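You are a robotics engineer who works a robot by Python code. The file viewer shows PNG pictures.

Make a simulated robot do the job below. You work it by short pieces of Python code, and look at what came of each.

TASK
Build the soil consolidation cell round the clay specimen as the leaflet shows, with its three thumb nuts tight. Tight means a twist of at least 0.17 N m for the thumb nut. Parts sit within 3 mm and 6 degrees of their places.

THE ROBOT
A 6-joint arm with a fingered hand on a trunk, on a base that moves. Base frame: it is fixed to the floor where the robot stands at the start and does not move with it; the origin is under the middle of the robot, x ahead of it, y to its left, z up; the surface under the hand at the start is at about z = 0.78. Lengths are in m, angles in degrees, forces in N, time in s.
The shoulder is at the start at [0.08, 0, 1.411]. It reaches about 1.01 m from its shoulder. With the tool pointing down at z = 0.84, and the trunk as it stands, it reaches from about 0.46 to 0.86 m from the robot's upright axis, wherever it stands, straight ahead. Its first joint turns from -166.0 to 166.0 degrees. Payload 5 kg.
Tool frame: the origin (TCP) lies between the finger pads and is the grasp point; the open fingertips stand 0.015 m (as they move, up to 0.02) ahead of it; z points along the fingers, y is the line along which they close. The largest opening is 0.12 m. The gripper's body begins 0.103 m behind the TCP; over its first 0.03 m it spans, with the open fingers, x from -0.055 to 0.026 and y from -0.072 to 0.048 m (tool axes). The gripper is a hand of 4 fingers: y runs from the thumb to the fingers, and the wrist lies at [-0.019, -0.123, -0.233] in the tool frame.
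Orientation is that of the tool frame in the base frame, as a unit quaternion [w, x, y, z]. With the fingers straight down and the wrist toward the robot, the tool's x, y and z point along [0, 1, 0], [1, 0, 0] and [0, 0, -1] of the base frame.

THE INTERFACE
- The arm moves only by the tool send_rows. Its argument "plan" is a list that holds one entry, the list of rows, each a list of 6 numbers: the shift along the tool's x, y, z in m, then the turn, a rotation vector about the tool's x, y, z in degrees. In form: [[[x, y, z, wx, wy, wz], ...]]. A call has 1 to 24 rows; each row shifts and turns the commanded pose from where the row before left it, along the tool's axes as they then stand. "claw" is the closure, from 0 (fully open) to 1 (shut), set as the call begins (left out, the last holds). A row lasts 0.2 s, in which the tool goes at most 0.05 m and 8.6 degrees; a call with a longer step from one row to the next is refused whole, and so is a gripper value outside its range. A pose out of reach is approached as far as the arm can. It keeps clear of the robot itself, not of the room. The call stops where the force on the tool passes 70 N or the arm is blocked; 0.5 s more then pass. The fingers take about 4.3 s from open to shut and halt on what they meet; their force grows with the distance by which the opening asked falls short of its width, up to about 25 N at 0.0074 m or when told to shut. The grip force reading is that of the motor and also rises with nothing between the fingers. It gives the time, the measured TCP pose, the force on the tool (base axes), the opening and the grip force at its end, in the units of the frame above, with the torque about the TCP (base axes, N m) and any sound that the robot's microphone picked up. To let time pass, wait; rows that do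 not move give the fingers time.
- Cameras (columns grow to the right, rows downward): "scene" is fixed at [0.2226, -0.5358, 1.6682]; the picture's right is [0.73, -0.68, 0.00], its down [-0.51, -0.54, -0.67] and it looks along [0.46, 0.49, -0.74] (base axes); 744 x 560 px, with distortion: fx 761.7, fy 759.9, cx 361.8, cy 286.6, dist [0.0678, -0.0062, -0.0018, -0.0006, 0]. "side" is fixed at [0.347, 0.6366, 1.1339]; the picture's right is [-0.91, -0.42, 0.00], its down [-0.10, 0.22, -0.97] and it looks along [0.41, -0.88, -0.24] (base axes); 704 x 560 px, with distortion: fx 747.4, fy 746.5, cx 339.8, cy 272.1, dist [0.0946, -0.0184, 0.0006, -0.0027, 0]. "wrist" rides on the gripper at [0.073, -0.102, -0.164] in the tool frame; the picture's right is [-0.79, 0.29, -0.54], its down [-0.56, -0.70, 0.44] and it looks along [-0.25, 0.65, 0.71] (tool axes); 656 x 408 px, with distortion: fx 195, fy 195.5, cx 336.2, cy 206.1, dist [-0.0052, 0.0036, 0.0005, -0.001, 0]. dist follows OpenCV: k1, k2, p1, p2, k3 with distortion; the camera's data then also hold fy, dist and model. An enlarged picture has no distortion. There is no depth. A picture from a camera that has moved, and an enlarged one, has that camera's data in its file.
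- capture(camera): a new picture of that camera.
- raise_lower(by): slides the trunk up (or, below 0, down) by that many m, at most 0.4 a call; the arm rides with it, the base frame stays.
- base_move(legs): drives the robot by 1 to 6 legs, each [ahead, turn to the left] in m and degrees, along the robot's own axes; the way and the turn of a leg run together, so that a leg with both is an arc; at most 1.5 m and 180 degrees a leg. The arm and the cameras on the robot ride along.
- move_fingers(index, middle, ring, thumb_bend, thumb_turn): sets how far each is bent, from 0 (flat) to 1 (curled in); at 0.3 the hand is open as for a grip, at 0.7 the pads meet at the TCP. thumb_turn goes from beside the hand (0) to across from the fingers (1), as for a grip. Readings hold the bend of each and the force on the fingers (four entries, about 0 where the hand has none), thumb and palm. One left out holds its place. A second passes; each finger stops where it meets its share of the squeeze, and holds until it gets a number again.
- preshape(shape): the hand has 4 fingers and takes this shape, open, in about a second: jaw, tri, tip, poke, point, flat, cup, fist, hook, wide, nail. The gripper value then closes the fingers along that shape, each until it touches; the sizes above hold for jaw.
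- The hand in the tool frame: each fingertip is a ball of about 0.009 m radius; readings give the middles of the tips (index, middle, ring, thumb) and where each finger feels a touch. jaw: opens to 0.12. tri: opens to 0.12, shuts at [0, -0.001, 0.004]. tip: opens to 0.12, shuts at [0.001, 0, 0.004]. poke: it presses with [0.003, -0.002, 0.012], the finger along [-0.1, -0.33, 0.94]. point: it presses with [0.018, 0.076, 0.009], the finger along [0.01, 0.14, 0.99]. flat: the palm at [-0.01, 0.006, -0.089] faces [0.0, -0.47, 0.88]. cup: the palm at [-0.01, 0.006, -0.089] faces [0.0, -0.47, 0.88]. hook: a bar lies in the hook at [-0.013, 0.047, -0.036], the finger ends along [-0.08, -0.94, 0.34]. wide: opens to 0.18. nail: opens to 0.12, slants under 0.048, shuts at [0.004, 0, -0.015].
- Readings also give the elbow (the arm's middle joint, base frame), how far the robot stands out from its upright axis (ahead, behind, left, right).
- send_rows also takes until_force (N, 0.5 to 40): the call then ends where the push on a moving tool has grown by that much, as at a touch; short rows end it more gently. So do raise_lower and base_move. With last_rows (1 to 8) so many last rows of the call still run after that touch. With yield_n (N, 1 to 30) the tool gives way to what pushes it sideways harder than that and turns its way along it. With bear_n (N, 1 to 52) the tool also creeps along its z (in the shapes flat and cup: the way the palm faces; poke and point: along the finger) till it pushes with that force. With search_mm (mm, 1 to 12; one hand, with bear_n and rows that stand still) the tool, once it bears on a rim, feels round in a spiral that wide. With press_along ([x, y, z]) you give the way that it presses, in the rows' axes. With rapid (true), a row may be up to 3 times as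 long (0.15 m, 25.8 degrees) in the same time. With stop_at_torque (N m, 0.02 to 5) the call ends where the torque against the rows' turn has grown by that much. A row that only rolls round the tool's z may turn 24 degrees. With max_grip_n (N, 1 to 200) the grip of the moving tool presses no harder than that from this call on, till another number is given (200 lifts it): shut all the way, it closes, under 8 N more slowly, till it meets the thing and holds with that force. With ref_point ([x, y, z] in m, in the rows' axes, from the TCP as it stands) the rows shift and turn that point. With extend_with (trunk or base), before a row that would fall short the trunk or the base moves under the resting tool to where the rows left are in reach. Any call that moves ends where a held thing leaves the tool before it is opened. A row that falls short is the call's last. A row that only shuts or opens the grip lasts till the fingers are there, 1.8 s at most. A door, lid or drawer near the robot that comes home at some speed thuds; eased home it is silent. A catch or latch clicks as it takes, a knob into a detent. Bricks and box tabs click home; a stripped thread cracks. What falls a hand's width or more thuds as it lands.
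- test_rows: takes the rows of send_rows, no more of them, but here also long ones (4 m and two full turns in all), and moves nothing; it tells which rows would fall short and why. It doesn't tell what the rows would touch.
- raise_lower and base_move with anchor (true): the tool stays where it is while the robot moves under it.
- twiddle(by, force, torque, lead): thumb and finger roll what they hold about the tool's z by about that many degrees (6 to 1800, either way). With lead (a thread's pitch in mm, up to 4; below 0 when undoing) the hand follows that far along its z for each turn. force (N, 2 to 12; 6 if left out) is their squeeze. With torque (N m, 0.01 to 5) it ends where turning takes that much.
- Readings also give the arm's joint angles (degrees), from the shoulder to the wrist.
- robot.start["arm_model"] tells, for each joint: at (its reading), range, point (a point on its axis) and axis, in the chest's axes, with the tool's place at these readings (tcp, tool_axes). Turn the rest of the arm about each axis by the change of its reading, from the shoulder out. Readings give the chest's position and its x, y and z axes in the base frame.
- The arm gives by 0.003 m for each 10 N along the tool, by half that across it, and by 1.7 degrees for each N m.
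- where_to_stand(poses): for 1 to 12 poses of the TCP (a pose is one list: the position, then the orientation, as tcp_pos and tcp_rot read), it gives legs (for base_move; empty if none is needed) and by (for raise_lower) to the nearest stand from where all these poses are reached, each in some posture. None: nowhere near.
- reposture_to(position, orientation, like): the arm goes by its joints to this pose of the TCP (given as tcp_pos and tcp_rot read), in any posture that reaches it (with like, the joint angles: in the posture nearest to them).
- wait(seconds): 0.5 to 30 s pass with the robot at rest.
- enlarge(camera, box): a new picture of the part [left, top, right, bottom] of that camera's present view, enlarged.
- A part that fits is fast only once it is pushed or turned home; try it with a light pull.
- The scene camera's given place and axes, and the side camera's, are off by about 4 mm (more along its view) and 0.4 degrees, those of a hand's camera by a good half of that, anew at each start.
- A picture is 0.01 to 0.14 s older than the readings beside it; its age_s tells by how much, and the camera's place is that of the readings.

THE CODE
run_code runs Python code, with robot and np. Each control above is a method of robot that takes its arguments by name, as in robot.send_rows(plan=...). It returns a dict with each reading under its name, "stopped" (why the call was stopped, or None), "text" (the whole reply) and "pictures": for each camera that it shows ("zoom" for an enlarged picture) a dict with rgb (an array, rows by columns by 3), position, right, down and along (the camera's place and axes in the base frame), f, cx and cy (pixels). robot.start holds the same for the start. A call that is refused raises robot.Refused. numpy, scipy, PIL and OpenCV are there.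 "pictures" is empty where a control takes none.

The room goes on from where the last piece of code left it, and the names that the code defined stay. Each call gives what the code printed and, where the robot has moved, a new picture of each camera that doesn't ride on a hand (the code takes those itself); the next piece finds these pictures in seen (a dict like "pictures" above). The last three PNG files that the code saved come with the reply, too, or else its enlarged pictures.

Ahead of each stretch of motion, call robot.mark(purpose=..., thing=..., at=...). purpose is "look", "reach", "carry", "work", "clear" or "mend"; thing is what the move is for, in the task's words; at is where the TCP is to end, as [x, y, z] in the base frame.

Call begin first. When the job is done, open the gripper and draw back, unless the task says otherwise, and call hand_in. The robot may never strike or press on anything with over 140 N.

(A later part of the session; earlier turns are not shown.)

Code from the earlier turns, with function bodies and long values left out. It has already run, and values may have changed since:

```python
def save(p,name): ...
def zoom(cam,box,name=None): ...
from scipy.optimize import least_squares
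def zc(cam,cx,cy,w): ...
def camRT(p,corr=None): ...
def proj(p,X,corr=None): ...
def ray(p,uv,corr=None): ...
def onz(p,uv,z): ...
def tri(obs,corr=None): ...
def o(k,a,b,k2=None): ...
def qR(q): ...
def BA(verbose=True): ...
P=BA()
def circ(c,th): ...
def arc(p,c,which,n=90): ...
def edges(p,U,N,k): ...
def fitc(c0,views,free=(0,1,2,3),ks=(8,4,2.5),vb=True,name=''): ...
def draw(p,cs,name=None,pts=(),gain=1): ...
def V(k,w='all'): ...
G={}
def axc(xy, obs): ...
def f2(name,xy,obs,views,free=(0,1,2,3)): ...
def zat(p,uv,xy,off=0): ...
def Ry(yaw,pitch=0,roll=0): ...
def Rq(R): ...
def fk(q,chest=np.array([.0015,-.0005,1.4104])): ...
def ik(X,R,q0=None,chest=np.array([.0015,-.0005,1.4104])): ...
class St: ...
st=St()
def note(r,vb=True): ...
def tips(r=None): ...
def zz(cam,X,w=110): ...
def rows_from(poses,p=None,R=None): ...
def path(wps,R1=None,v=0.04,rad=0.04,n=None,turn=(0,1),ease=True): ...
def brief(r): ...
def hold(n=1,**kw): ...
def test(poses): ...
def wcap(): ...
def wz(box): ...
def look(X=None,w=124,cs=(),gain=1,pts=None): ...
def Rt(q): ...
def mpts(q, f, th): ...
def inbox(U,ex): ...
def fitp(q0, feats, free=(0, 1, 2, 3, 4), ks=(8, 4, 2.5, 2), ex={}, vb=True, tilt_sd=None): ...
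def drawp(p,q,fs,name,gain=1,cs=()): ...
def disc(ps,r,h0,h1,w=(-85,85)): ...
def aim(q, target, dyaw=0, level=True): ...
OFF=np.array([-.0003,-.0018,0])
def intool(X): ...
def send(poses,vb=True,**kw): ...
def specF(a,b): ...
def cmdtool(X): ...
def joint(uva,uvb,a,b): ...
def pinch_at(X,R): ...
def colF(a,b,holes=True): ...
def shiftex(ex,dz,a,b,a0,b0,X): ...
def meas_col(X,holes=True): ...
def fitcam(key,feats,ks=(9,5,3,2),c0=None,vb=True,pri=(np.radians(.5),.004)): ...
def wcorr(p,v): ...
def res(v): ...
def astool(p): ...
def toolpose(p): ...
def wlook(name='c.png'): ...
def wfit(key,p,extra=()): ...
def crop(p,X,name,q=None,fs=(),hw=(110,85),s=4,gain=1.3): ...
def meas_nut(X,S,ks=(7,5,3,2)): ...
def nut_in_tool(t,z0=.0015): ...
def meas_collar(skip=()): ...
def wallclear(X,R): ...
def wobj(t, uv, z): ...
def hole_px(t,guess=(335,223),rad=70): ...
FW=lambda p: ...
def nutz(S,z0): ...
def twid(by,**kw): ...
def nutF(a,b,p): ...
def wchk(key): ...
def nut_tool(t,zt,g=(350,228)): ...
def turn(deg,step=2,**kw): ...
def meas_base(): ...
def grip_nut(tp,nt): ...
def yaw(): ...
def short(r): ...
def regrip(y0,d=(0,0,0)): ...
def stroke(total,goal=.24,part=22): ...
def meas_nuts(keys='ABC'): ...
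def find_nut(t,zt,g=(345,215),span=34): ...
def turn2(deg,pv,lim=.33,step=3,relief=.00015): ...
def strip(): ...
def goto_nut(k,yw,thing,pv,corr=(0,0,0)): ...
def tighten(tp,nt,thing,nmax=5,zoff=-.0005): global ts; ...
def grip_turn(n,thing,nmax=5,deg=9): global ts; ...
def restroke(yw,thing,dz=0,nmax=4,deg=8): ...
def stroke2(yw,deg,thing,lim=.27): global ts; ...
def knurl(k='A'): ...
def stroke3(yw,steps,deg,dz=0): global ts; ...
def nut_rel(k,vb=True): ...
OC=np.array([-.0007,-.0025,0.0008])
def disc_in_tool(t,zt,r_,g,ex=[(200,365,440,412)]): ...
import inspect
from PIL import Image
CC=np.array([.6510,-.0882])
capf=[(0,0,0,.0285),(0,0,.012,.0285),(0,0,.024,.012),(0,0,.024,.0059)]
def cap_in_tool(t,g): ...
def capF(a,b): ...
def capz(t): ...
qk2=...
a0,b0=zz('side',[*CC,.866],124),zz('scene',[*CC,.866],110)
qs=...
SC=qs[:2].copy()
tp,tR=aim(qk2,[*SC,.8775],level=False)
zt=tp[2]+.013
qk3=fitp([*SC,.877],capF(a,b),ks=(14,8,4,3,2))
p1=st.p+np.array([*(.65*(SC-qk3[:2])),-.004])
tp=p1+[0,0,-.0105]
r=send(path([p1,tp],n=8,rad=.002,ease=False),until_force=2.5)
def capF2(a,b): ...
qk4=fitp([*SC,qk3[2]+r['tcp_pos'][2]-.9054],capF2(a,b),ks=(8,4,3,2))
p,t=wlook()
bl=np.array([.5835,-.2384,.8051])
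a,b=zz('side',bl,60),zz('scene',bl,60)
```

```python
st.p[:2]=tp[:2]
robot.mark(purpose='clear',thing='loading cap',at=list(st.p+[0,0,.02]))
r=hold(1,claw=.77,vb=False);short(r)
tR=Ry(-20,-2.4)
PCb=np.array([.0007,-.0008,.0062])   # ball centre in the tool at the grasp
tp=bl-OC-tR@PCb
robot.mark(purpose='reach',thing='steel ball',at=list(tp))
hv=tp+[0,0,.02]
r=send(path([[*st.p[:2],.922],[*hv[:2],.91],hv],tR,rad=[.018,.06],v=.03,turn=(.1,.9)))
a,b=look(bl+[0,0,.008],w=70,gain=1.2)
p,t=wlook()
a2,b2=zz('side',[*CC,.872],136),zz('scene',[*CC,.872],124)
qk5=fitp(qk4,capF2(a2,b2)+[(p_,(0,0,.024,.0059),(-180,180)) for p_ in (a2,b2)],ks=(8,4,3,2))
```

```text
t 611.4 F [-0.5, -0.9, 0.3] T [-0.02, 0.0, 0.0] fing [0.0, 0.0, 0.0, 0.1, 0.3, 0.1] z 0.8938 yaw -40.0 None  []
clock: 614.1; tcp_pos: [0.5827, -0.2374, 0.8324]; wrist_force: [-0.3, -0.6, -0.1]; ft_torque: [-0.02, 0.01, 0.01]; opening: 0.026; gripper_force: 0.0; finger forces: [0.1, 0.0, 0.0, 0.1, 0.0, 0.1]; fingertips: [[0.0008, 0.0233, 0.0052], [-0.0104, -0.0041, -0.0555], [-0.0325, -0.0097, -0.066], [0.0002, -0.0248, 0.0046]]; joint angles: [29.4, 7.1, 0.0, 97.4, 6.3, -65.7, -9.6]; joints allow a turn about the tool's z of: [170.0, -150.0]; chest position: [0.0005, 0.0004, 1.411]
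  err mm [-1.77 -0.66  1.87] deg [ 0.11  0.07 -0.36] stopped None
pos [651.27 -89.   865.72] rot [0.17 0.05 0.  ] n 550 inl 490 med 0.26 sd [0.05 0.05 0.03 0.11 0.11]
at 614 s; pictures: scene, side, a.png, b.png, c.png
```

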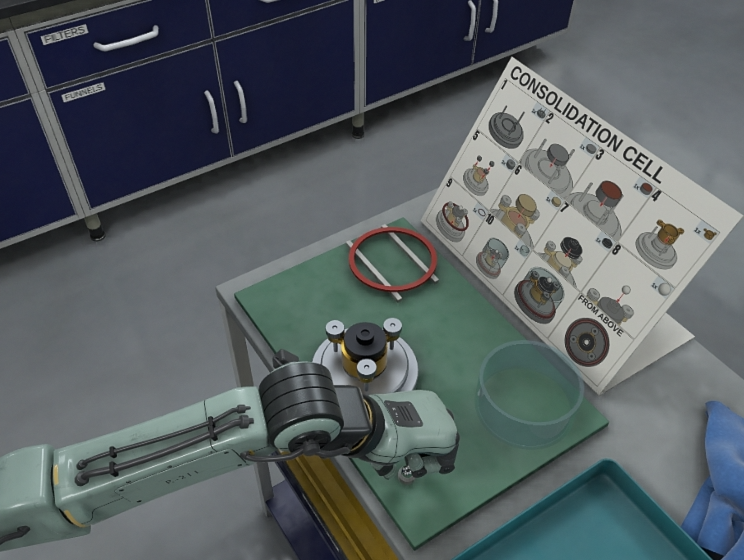

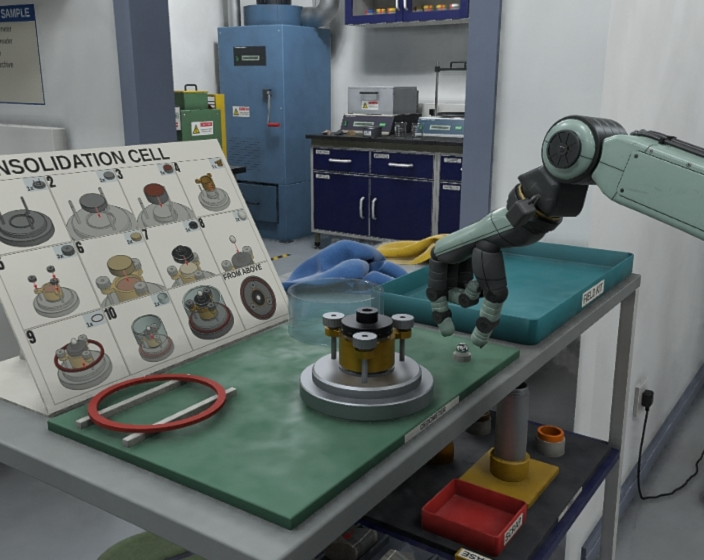

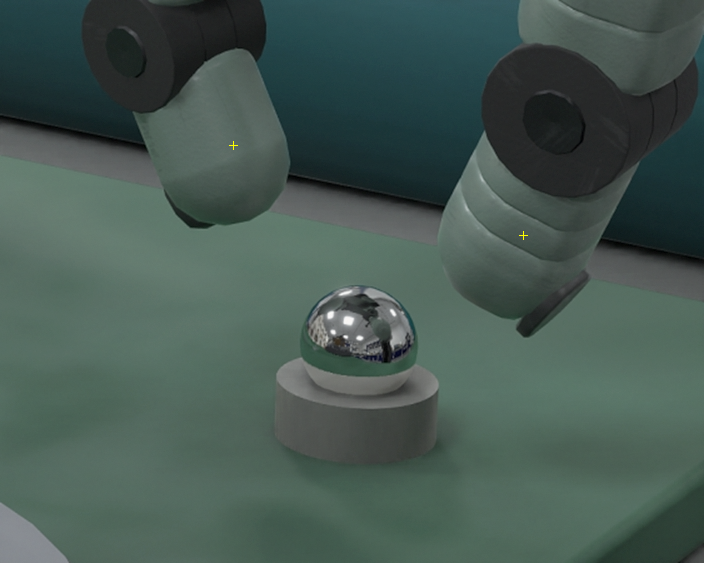

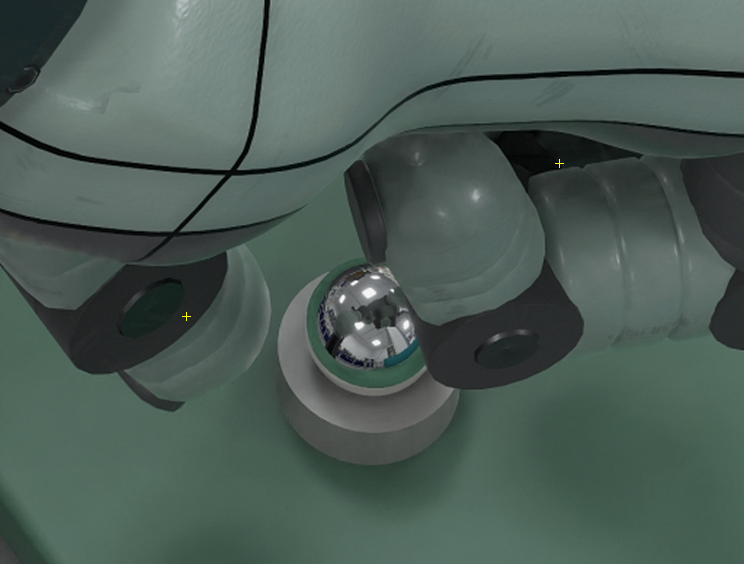

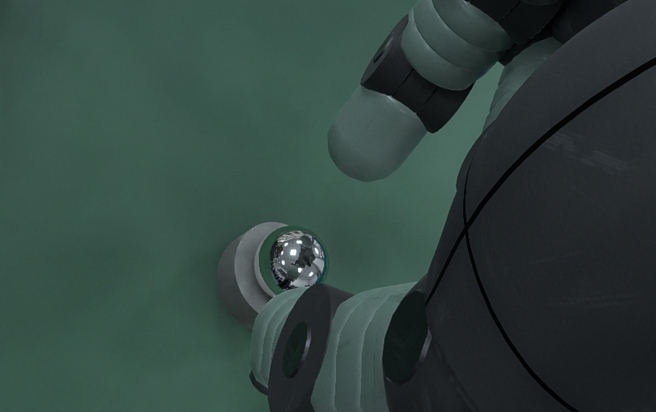

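```python
def circ2d(p,c,r,arcs,ks=(8,4,2.5),fixr=False):
    c=np.array(c,float);th=np.radians(np.concatenate([np.linspace(a0,a1,max(4,int((a1-a0)/4))) for a0,a1 in arcs]))
    N=np.stack([np.cos(th),np.sin(th)],-1)
    for k in ks:
        E,ok=edges(p,c+r*N,N,k)
        so=least_squares(lambda v:np.r_[np.linalg.norm(E[ok]-v[:2],axis=1)-(r if fixr else v[2]),1e-3*(v[2]-r)],[*c,r],loss='cauchy',f_scale=1);c=so.x[:2];r=r if fixr else so.x[2]
    return c,r,np.median(abs(so.fun))
ci=circ2d(a,(223,161),65,[(-5,100)]);ct=circ2d(a,(512,245),73,[(88,190)]);cb=circ2d(a,(359,343),58,[(170,370),(50,130)])
print(ci,ct,cb,proj(a,bl))
wb=circ2d(t,(293,263),37.5,[(130,400)]);wi=circ2d(t,(368,140),40,[(50,215)]);print(wb,wi)
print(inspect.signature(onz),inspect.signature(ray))
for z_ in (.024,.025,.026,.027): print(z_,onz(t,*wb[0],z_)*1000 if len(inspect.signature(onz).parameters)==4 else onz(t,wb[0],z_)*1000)
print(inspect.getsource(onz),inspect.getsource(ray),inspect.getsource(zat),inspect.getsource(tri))
```

```text
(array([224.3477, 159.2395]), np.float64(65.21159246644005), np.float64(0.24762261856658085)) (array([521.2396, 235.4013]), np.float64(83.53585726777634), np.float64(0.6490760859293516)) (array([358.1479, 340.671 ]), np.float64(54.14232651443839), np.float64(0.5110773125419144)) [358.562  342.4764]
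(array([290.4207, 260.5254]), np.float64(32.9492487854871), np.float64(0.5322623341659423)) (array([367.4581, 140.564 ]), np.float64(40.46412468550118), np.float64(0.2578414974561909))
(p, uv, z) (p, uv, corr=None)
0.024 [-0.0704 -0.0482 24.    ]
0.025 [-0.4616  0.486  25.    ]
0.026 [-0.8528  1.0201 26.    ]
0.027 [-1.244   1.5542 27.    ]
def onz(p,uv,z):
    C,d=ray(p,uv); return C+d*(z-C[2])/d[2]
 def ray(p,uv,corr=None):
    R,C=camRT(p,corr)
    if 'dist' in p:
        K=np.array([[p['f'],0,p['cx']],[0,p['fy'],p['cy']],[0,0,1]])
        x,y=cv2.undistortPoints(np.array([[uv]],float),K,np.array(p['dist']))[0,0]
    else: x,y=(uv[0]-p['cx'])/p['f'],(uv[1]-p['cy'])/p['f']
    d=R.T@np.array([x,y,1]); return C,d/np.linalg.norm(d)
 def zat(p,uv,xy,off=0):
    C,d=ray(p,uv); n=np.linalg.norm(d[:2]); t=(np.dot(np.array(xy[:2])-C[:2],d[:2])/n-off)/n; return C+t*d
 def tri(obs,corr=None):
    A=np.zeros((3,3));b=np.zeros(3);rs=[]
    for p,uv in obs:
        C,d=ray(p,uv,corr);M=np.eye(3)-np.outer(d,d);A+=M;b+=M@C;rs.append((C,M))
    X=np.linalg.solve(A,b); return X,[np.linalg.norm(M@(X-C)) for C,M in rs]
at 614 s; pictures: none, as the robot has not moved
```

```python
Xi=zat(a,ci[0],bl+st.R@np.array([.0015,.022,-.02]));print('index',Xi,st.R.T@(Xi-bl)*1000)
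ct=circ2d(a,(512,245),73,[(88,170)],fixr=True);Xt=zat(a,ct[0],bl+st.R@np.array([.001,-.025,-.02]));print('thumb',ct,Xt,st.R.T@(Xt-bl)*1000)
print('index in wrist',onz(t,wi[0],.0052)*1000)
def stand_in_tool(t,zb,g=(0,0)):
    q=fitp([g[0],g[1],zb],[(t,(0,0,.0054,.011),(-180,180)),(t,(0,0,.0134,.011),(-180,180))],free=(0,1),ks=(8,4,3,2),ex={'tool':[(proj(t,np.array([g[0],g[1],zb]))[0]-30,0,656,412)]},vb=False)
    drawp(t,q,[(0,0,.0054,.011),(0,0,.0134,.011)],'c.png',gain=1.3);print('ball in tool',q[:3]*1000,proj(t,q[:3]));return q[:3]
for zb in (.025,.026): stand_in_tool(t,zb,(-.001,.0005))
```

```text
index [ 0.6051 -0.2439  0.8269] [  2.2443  23.0494 -20.8138]
thumb (array([514.4594, 244.6508]), 73, np.float64(0.7084030581585097)) [ 0.5601 -0.2285  0.8259] [  1.2902 -24.4864 -21.8883]
index in wrist [ 0.6437 23.6212  5.2   ]
ball in tool [-0.9675 -0.1023 25.    ] [291.4132 264.0748]
ball in tool [-1.2867  0.3827 26.    ] [291.062  264.0873]
at 614 s; pictures: c.png
```

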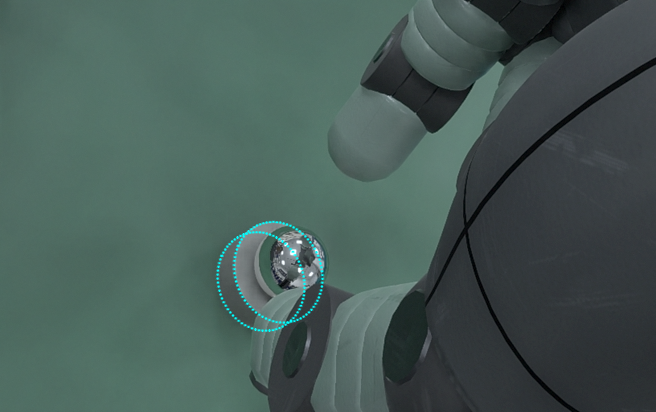

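```python
tp=st.p+st.R@np.array([-.0017,.0002,.0190]);tR=Ry(-20,-1.0)
r=send(path([tp],tR,n=7),claw=.84,until_force=2.5)
a,b=look(bl+[0,0,.006],w=60,gain=1.2)
p,t=wlook()
def ballmeas(a,t,ballw,zb=None):
    R_=qR(st.r['tcp_rot']);T=np.array(st.r['fingertips'])
    sc=np.linalg.norm(proj(a,ballw+[0,0,.001])-proj(a,ballw))/np.cos(np.radians(20))
    Xi0=tips()[0]+OFF+[.0012,0,-.001]
    ci=circ2d(a,proj(a,Xi0),8.8*sc,[(40,100)],ks=(14,8,4,2.5),fixr=True);return ci
bt=stand_in_tool(t,.007,(0,0))
```

```text
clock: 615.9; tcp_pos: [0.5837, -0.2397, 0.811]; wrist_force: [-0.3, -0.7, 0.0]; ft_torque: [0.0, 0.01, 0.0]; opening: 0.0191; gripper_force: 0.0; finger forces: [0.0, 0.0, 0.0, 0.1, 0.0, 0.1]; fingertips: [[0.0016, 0.0182, 0.005], [-0.0126, -0.0044, -0.0548], [-0.0329, -0.0079, -0.0647], [-0.0004, -0.0198, 0.0034]]; joint angles: [29.5, 8.0, 0.0, 93.4, 6.4, -64.2, -10.0]; joints allow a turn about the tool's z of: [150.0, -120.0]; chest position: [0.0007, 0.0004, 1.411]
  err mm [-1.12 -1.02 -0.55] deg [ 0.14  0.23 -0.2 ] stopped None
ball in tool [0.3579 0.9097 7.    ] [331.8814 232.8869]
at 616 s; pictures: scene, side, a.png, b.png, c.png
```

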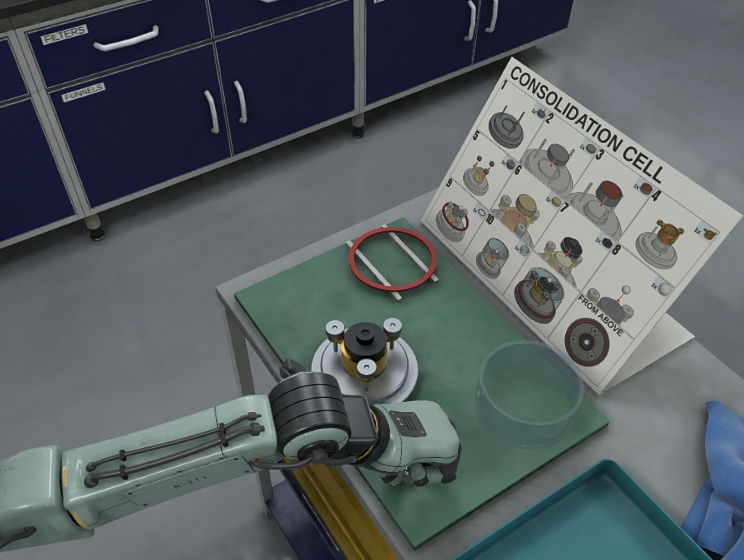

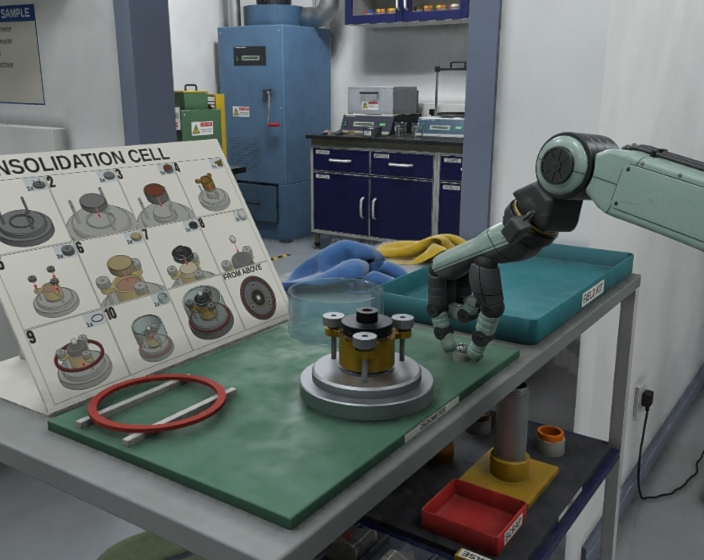

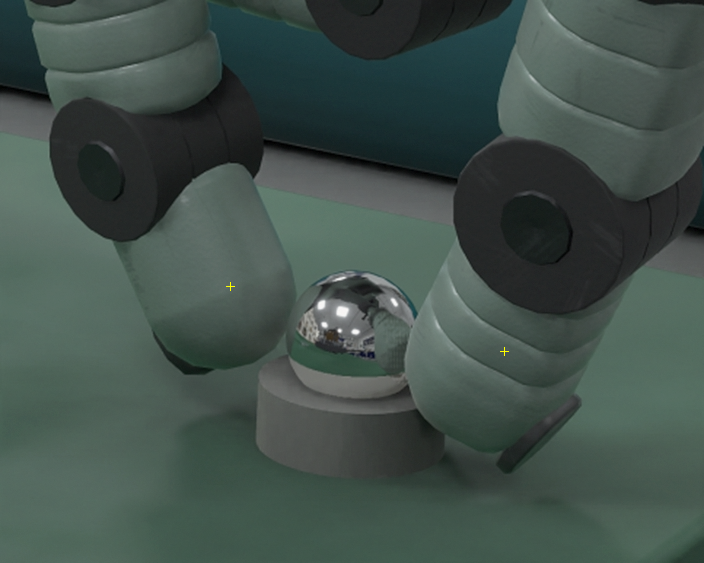

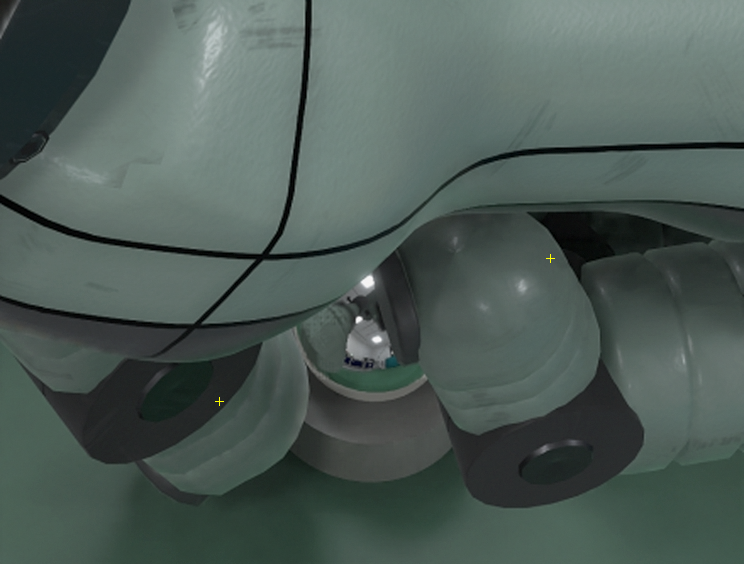

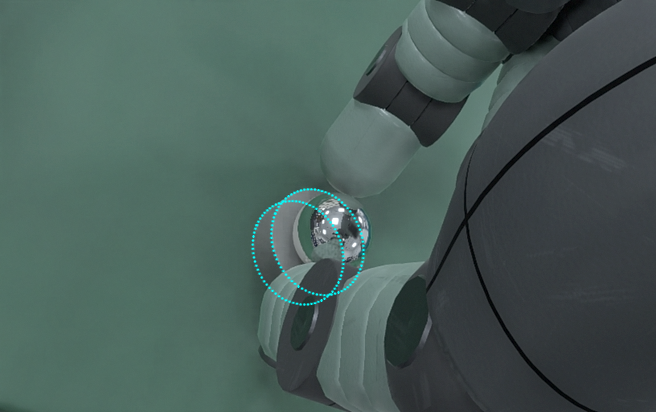

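```python
ci=circ2d(a,(219,294),76,[(-15,5),(45,100)],fixr=True);ct=circ2d(a,(491,366),85.5,[(88,170)],fixr=True)
wi=circ2d(t,(360,157),40.5,[(50,215)],fixr=True);print(ci,ct,wi)
Xi=zat(a,ci[0],bl+st.R@np.array([.0005,.0178,-.002]));print('index',Xi,st.R.T@(Xi-bl)*1000)
Xt=zat(a,ct[0],bl+st.R@np.array([.0,-.0203,-.002]));print('thumb',Xt,st.R.T@(Xt-bl)*1000)
print('index in wrist',onz(t,wi[0],.005)*1000)
bt=stand_in_tool(t,.0062,(0,0))
```

```text
(array([219.5462, 293.3067]), 76, np.float64(0.4943435309344011)) (array([490.1162, 362.8814]), 85.5, np.float64(0.5494144128972849)) (array([359.5152, 156.4832]), 40.5, np.float64(0.43593566401454))
index [ 0.6015 -0.2437  0.806 ] [ 1.22   18.7649 -0.6182]
thumb [ 0.5653 -0.2312  0.8071] [  0.5196 -19.5247  -2.3498]
index in wrist [ 1.2106 18.8575  5.    ]
ball in tool [0.6149 0.5084 6.2   ] [332.3341 232.7911]
at 616 s; pictures: c.png
```

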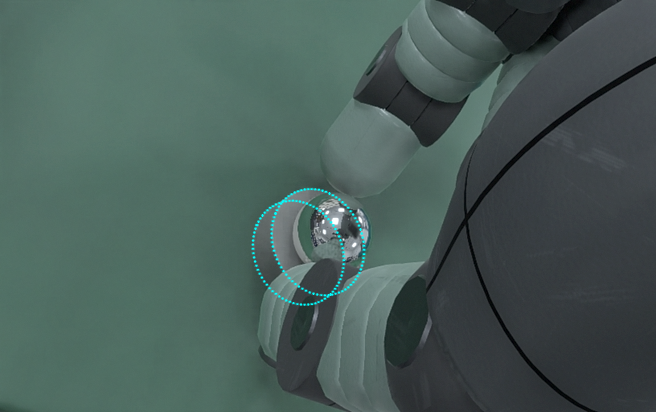

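```python
r=hold(2,claw=1.0,max_grip_n=4)
a,b=look(bl+[0,0,.006],w=60,gain=1.2)
p,t=wlook();bt=stand_in_tool(t,.0062,(0,0))
```

```text
clock: 617.2; tcp_pos: [0.5834, -0.2397, 0.8111]; wrist_force: [-0.6, 0.3, 0.5]; mean force: [-0.27, 0.16, 0.31]; ft_torque: [-0.03, 0.0, 0.01]; opening: 0.0148; gripper_force: 3.6; finger forces: [3.7, 0.1, 0.1, 0.0, 4.1, 0.0]; fingertips: [[0.001, 0.0135, 0.005], [-0.0115, -0.0048, -0.0626], [-0.033, -0.008, -0.0714], [-0.0003, -0.0173, 0.0033]]; touch: [[0.0026, 0.0079, 0.0051], -, -, [0.001, -0.0096, 0.0053]]; joint angles: [29.6, 8.0, 0.0, 93.4, 6.4, -64.3, -10.0]; joints allow a turn about the tool's z of: [150.0, -120.0]; chest position: [0.0006, 0.0004, 1.411]
  err mm [-1.42 -1.02 -0.45] deg [ 0.23  0.3  -0.2 ] stopped None
ball in tool [0.7392 0.6542 6.2   ] [332.0626 231.8649]
at 617 s; pictures: scene, side, a.png, b.png, c.png
```

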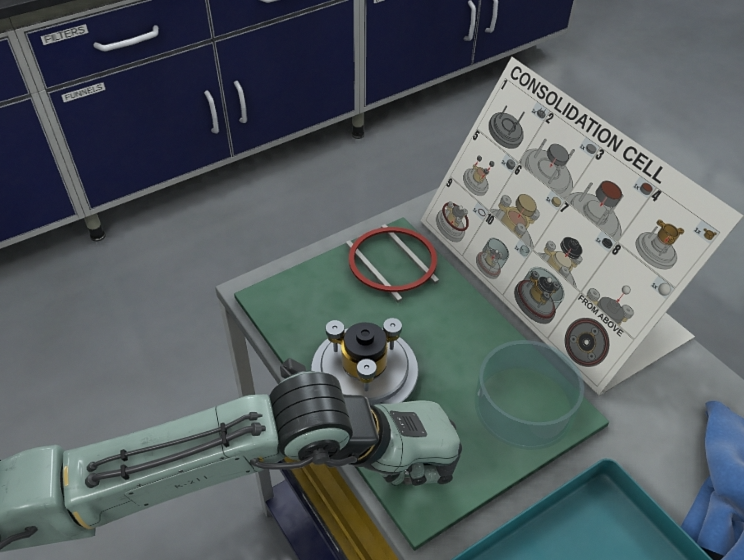

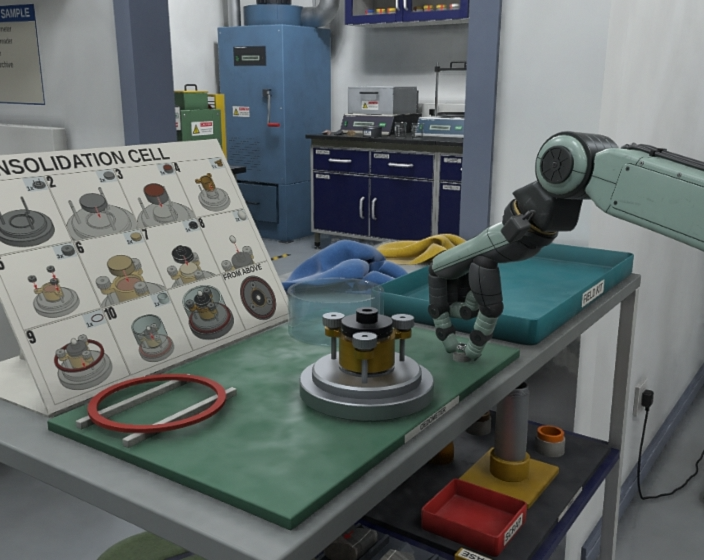

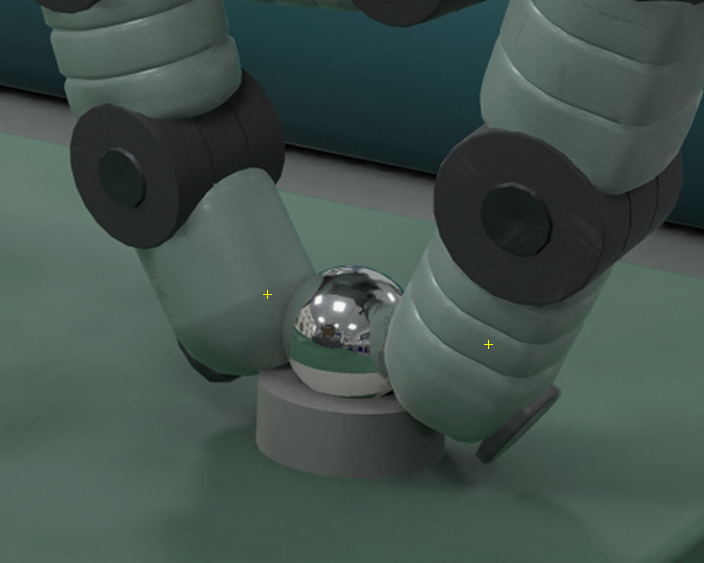

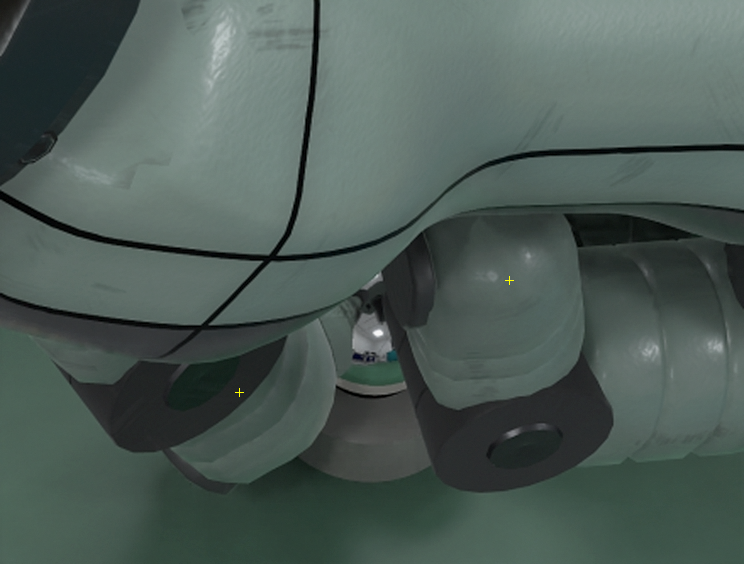

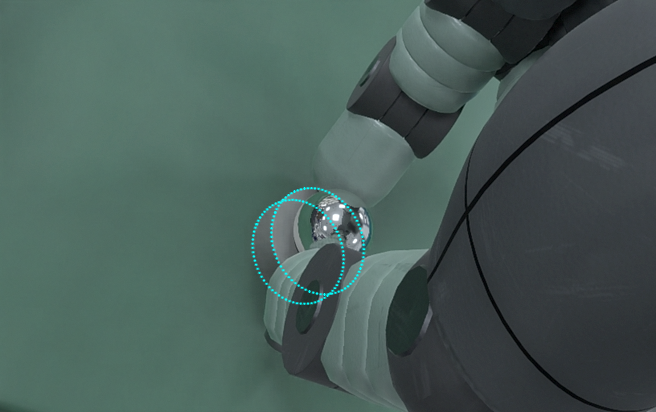

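```python
HB=np.array([*qk5[:2],qk5[2]+.024+.0054])
robot.mark(purpose='carry',thing='steel ball',at=list(HB+[0,0,.006]))
r=send(path([st.p+[0,0,.003]],n=3))
a1=zz('side',bl+[0,0,.006],66);p,t1=wlook()
r=note(robot.wait(seconds=2),False);print(r['clock'],r['opening'],r['gripper_force'],r['finger forces'],r['mean force'],r['tcp_pos'],r.get('touch'))
a2=zz('side',bl+[0,0,.006],66);p,t2=wlook()
Image.fromarray(np.hstack([a1['rgb'][150:500,180:530],a2['rgb'][150:500,180:530]])).resize((1400,700),Image.LANCZOS).save('a.png')
Image.fromarray(np.hstack([t1['rgb'][140:315,250:425],t2['rgb'][140:315,250:425]])).resize((1400,700),Image.LANCZOS).save('b.png')
```

```text
clock: 617.9; tcp_pos: [0.5838, -0.239, 0.814]; wrist_force: [-0.3, -0.7, 0.4]; ft_torque: [-0.02, -0.02, -0.02]; opening: 0.0148; gripper_force: 4.1; finger forces: [3.7, 0.0, 0.1, 0.1, 3.9, 0.0]; fingertips: [[0.001, 0.0135, 0.005], [-0.0109, -0.0052, -0.064], [-0.0329, -0.007, -0.0735], [0.0002, -0.0157, 0.0029]]; touch: [[0.0023, 0.0081, 0.0055], -, -, [0.001, -0.0083, 0.0046]]; joint angles: [29.5, 8.0, 0.0, 93.8, 6.3, -64.7, -9.8]; joints allow a turn about the tool's z of: [150.0, -120.0]; chest position: [0.0006, 0.0004, 1.411]
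  err mm [-1.02 -0.32 -0.55] deg [ 0.23  0.3  -0.2 ] stopped None
619.9 0.0148 4.0 [3.8, 0.1, 0.1, 0.0, 3.9, 0.0] [0.03, 0.09, -0.24] [0.584, -0.239, 0.8141] [[0.0018, 0.0078, 0.0051], None, None, [0.0014, -0.0076, 0.0042]]
at 620 s; pictures: scene, side, c.png, a.png, b.png
```

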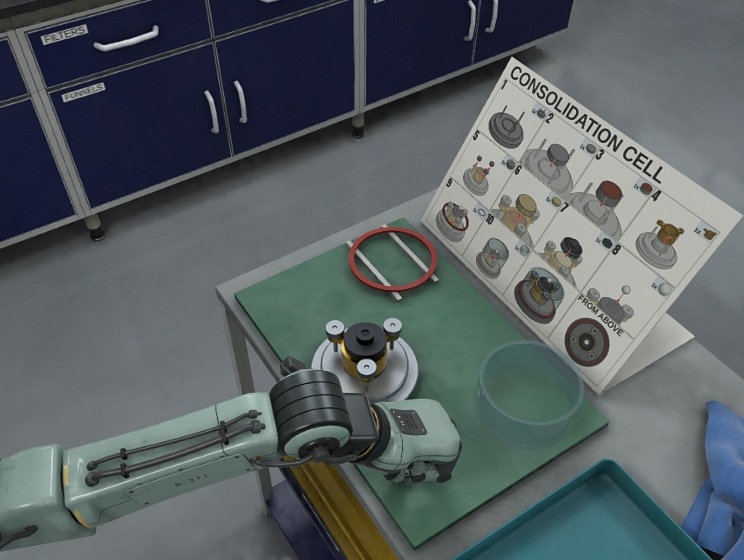

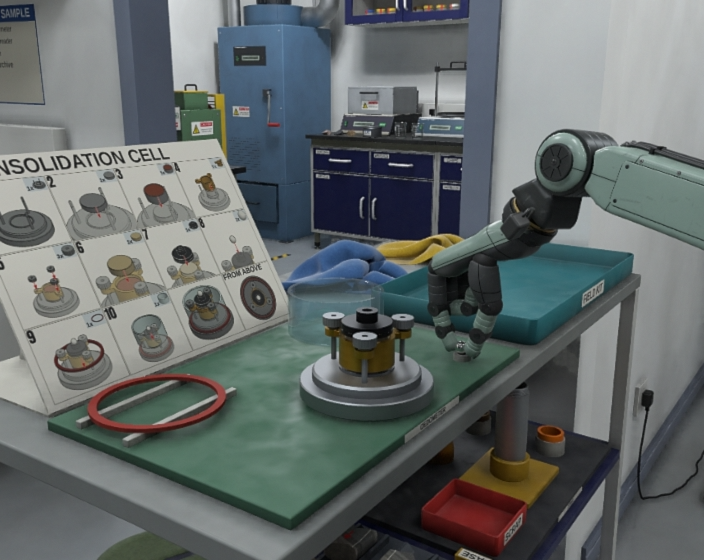

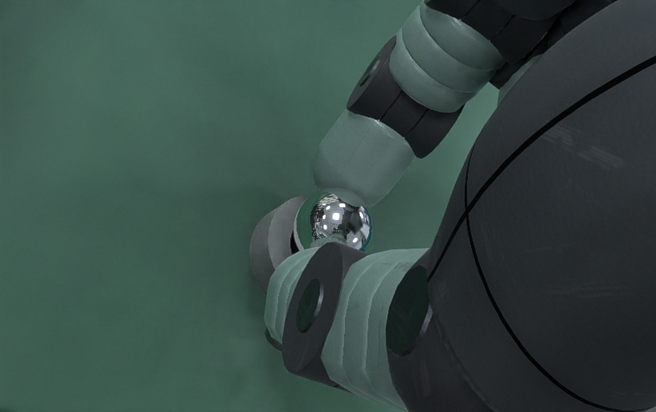

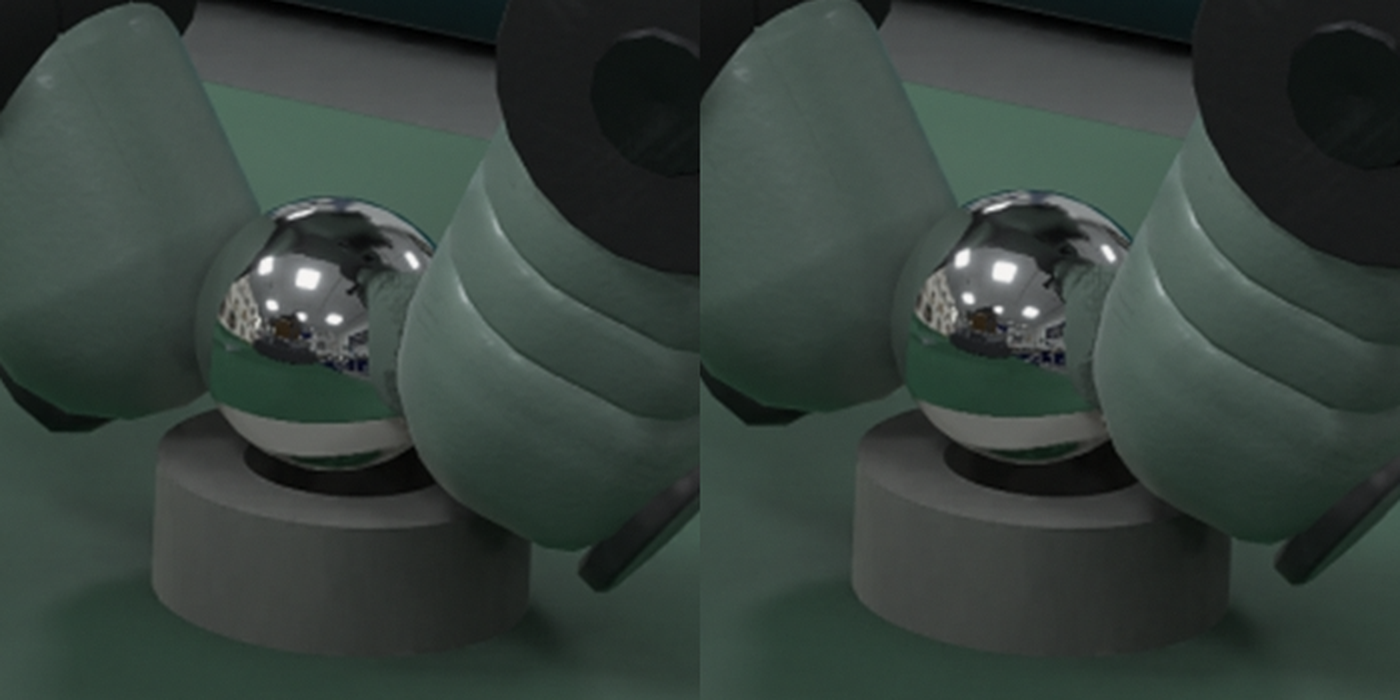

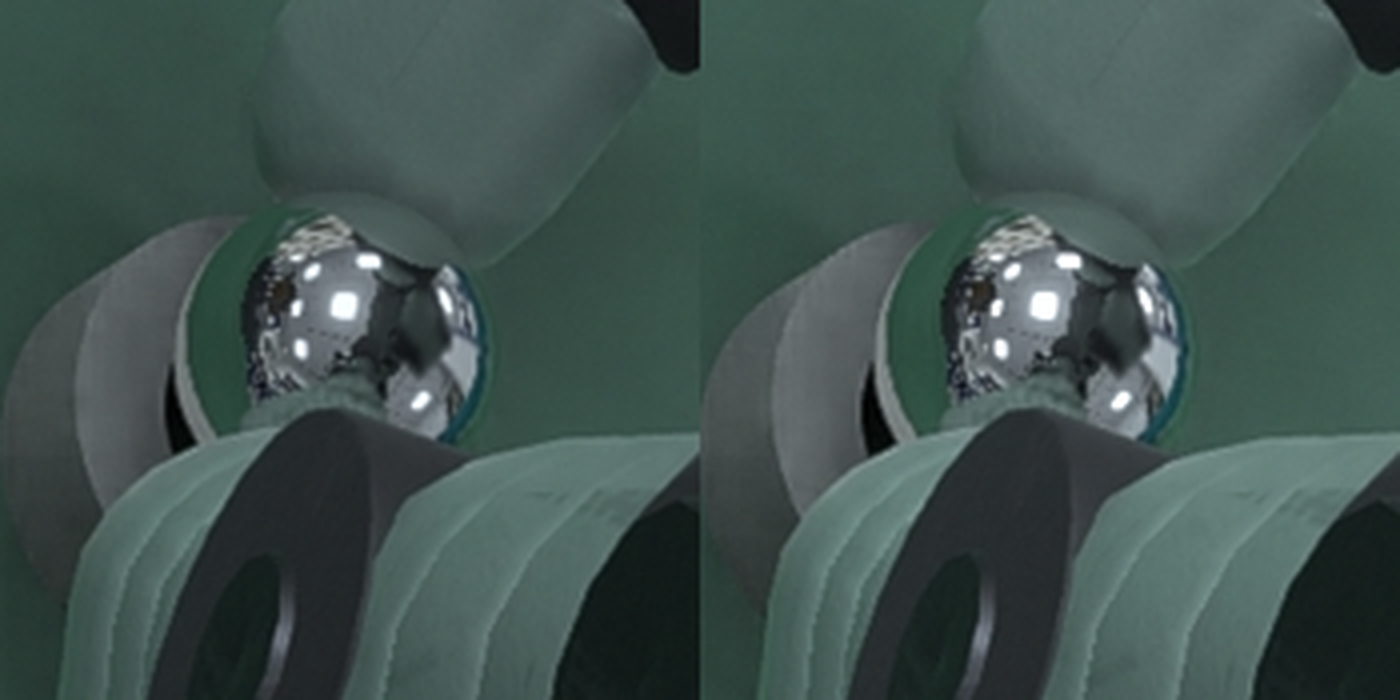

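```python
ub=(np.array([1031-700,329])/2+[180,150])
Xb=zat(a2,ub,[.5843,-.2380]);print(Xb)
tp=st.p+(HB+[0,0,.008]-Xb)
zt=tp[2]+.014
r=send(path([[*st.p[:2],zt],[*tp[:2],zt],tp],rad=[.07,.014],v=.025))
a,b=look(HB+[0,0,.004],w=60,gain=1.3)
p,t=wlook()
q=fitp([.001,0,.0184],[(t,(0,0,0,.012),(-180,180)),(t,(0,0,.0125,.0285),(-180,180))],free=(0,1),ks=(10,6,4,3,2),ex={'tool':[(250,250,656,412),(300,100,656,412)]})
drawp(t,q,[(0,0,0,.012),(0,0,0,.0059),(0,0,.0125,.0285)],'c.png',gain=1.8)
print(proj(a,HB+[0,0,.008]),proj(b,HB+[0,0,.008]))
```

```text
[ 0.5845 -0.2379  0.8079]
clock: 622.8; tcp_pos: [0.6516, -0.0918, 0.9101]; wrist_force: [0.0, -0.4, -0.4]; ft_torque: [0.0, -0.04, 0.01]; opening: 0.0133; gripper_force: 4.2; finger forces: [4.0, 0.0, 0.0, 0.1, 4.0, 0.0]; fingertips: [[0.0024, 0.0145, 0.005], [-0.0113, -0.0039, -0.0644], [-0.0327, -0.0064, -0.0739], [0.0006, -0.0159, 0.0043]]; touch: [[0.0021, 0.0081, 0.0048], -, -, [0.0023, -0.0089, 0.0044]]; joint angles: [8.6, 13.2, 0.0, 103.5, -7.1, -79.8, 10.7]; joints allow a turn about the tool's z of: [90.0, -130.0]; chest position: [0.0007, 0.0003, 1.411]
  err mm [ 0.03 -2.06  0.31] deg [ 0.23  0.3  -0.2 ] stopped None
pos [ 3.77 -1.36 18.4 ] rot [0. 0. 0.] n 54 inl 40 med 0.55 sd [0.09 0.1 ]
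[353.4979 247.7159] [373.8243 266.0706]
at 623 s; pictures: scene, side, a.png, b.png, c.png
```

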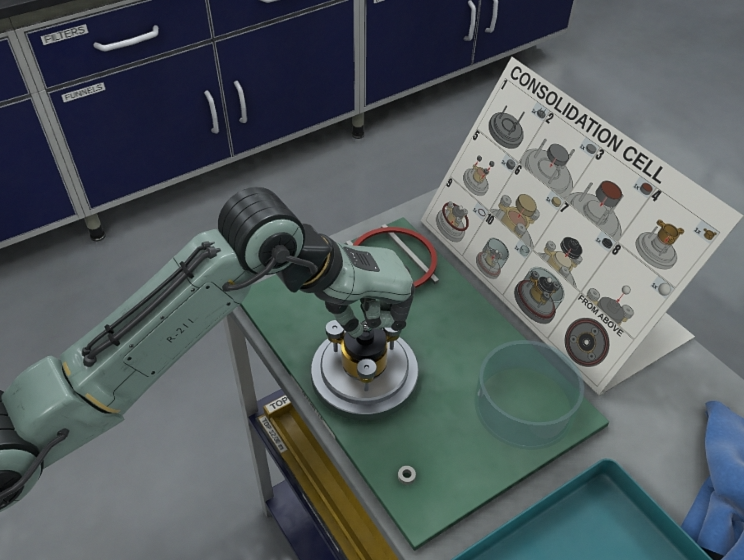

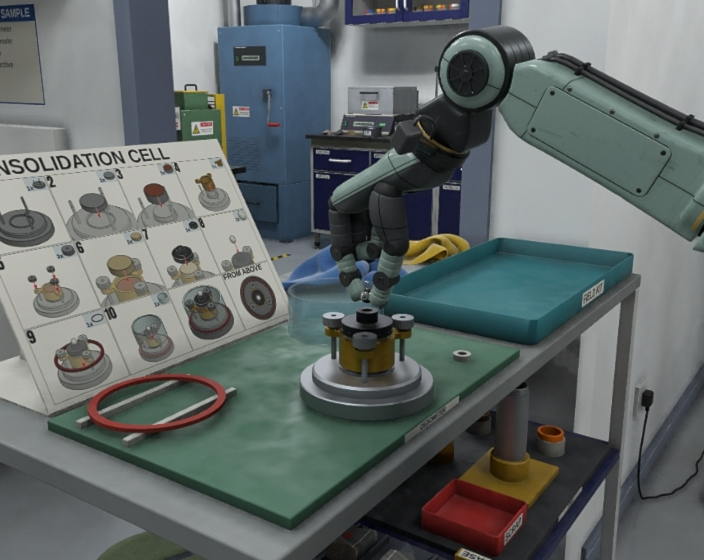

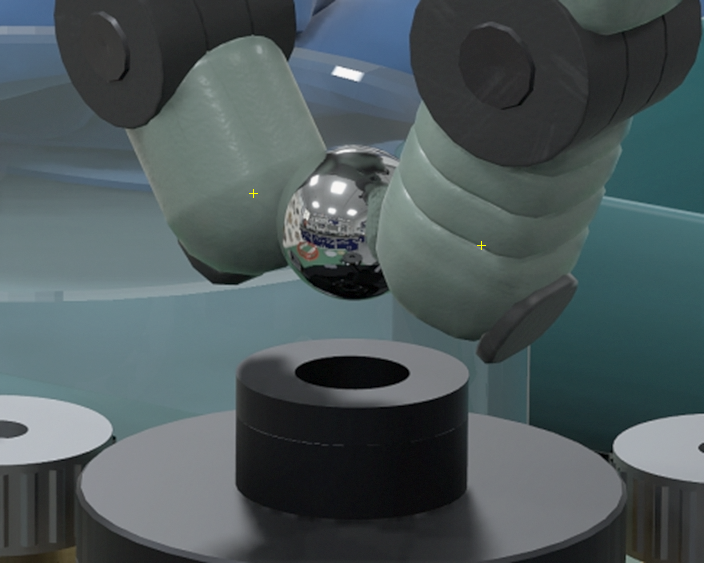

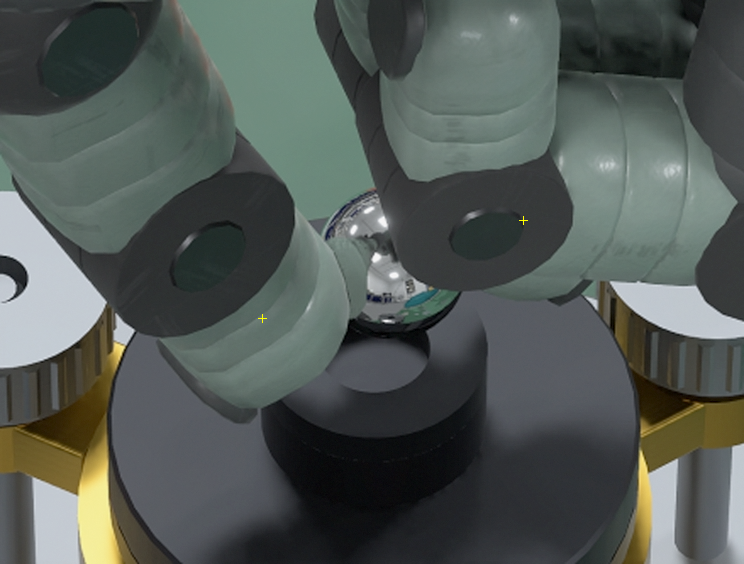

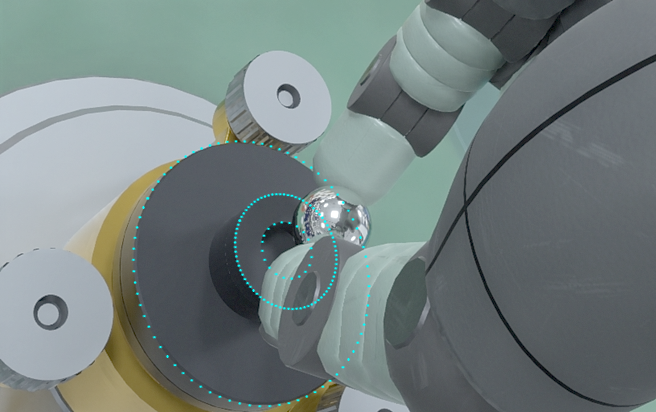

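```python
ca=circ2d(a,(355,222),77,[(75,150),(255,295)],ks=(4,2.5),fixr=True);cb=circ2d(b,(395,262),75.5,[(35,120),(205,250)],ks=(4,2.5),fixr=True)
Xb,e=tri([(a,ca[0]),(b,cb[0])]);print(ca,cb,Xb,e,(HB-Xb)*1000)
d=HB-Xb
assert np.linalg.norm(d[:2])<.004
p1=st.p+np.array([*(.8*d[:2]),-.004]); tp=np.array([*p1[:2],st.p[2]+d[2]+.0025])
r=send(path([p1,tp],n=5,rad=.002),until_force=1.8)
a,b=look(HB+[0,0,.004],w=60,gain=1.3)
p,t=wlook()
print(proj(a,HB),proj(b,HB))
```

```text
(array([356.7763, 221.5361]), 77, np.float64(0.5441025825367944)) (array([391.7557, 263.0601]), 75.5, np.float64(0.3730305076374094)) [ 0.6518 -0.0912  0.9052] [np.float64(5.8804628262738235e-05), np.float64(5.880462826243722e-05)] [ -0.5294   2.1956 -10.1233]
clock: 624.1; tcp_pos: [0.6511, -0.0887, 0.9024]; wrist_force: [0.2, 0.0, 0.2]; ft_torque: [0.04, 0.0, 0.01]; opening: 0.0117; gripper_force: 4.2; finger forces: [3.5, 0.0, 0.0, 0.0, 3.6, 0.0]; fingertips: [[0.0024, 0.0145, 0.005], [-0.0113, -0.0039, -0.0644], [-0.0327, -0.0064, -0.0739], [0.0006, -0.0159, 0.0043]]; touch: [[0.002, 0.0096, 0.0048], -, -, [0.0013, -0.0082, 0.005]]; joint angles: [8.2, 12.8, 0.0, 102.7, -7.3, -78.5, 11.2]; joints allow a turn about the tool's z of: [90.0, -180.0]; chest position: [0.0006, 0.0005, 1.411]
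  err mm [-0.05 -0.72  0.23] deg [ 0.23  0.3  -0.2 ] stopped None
[352.7583 322.2603] [373.4277 313.7744]
at 624 s; pictures: scene, side, a.png, b.png, c.png
```

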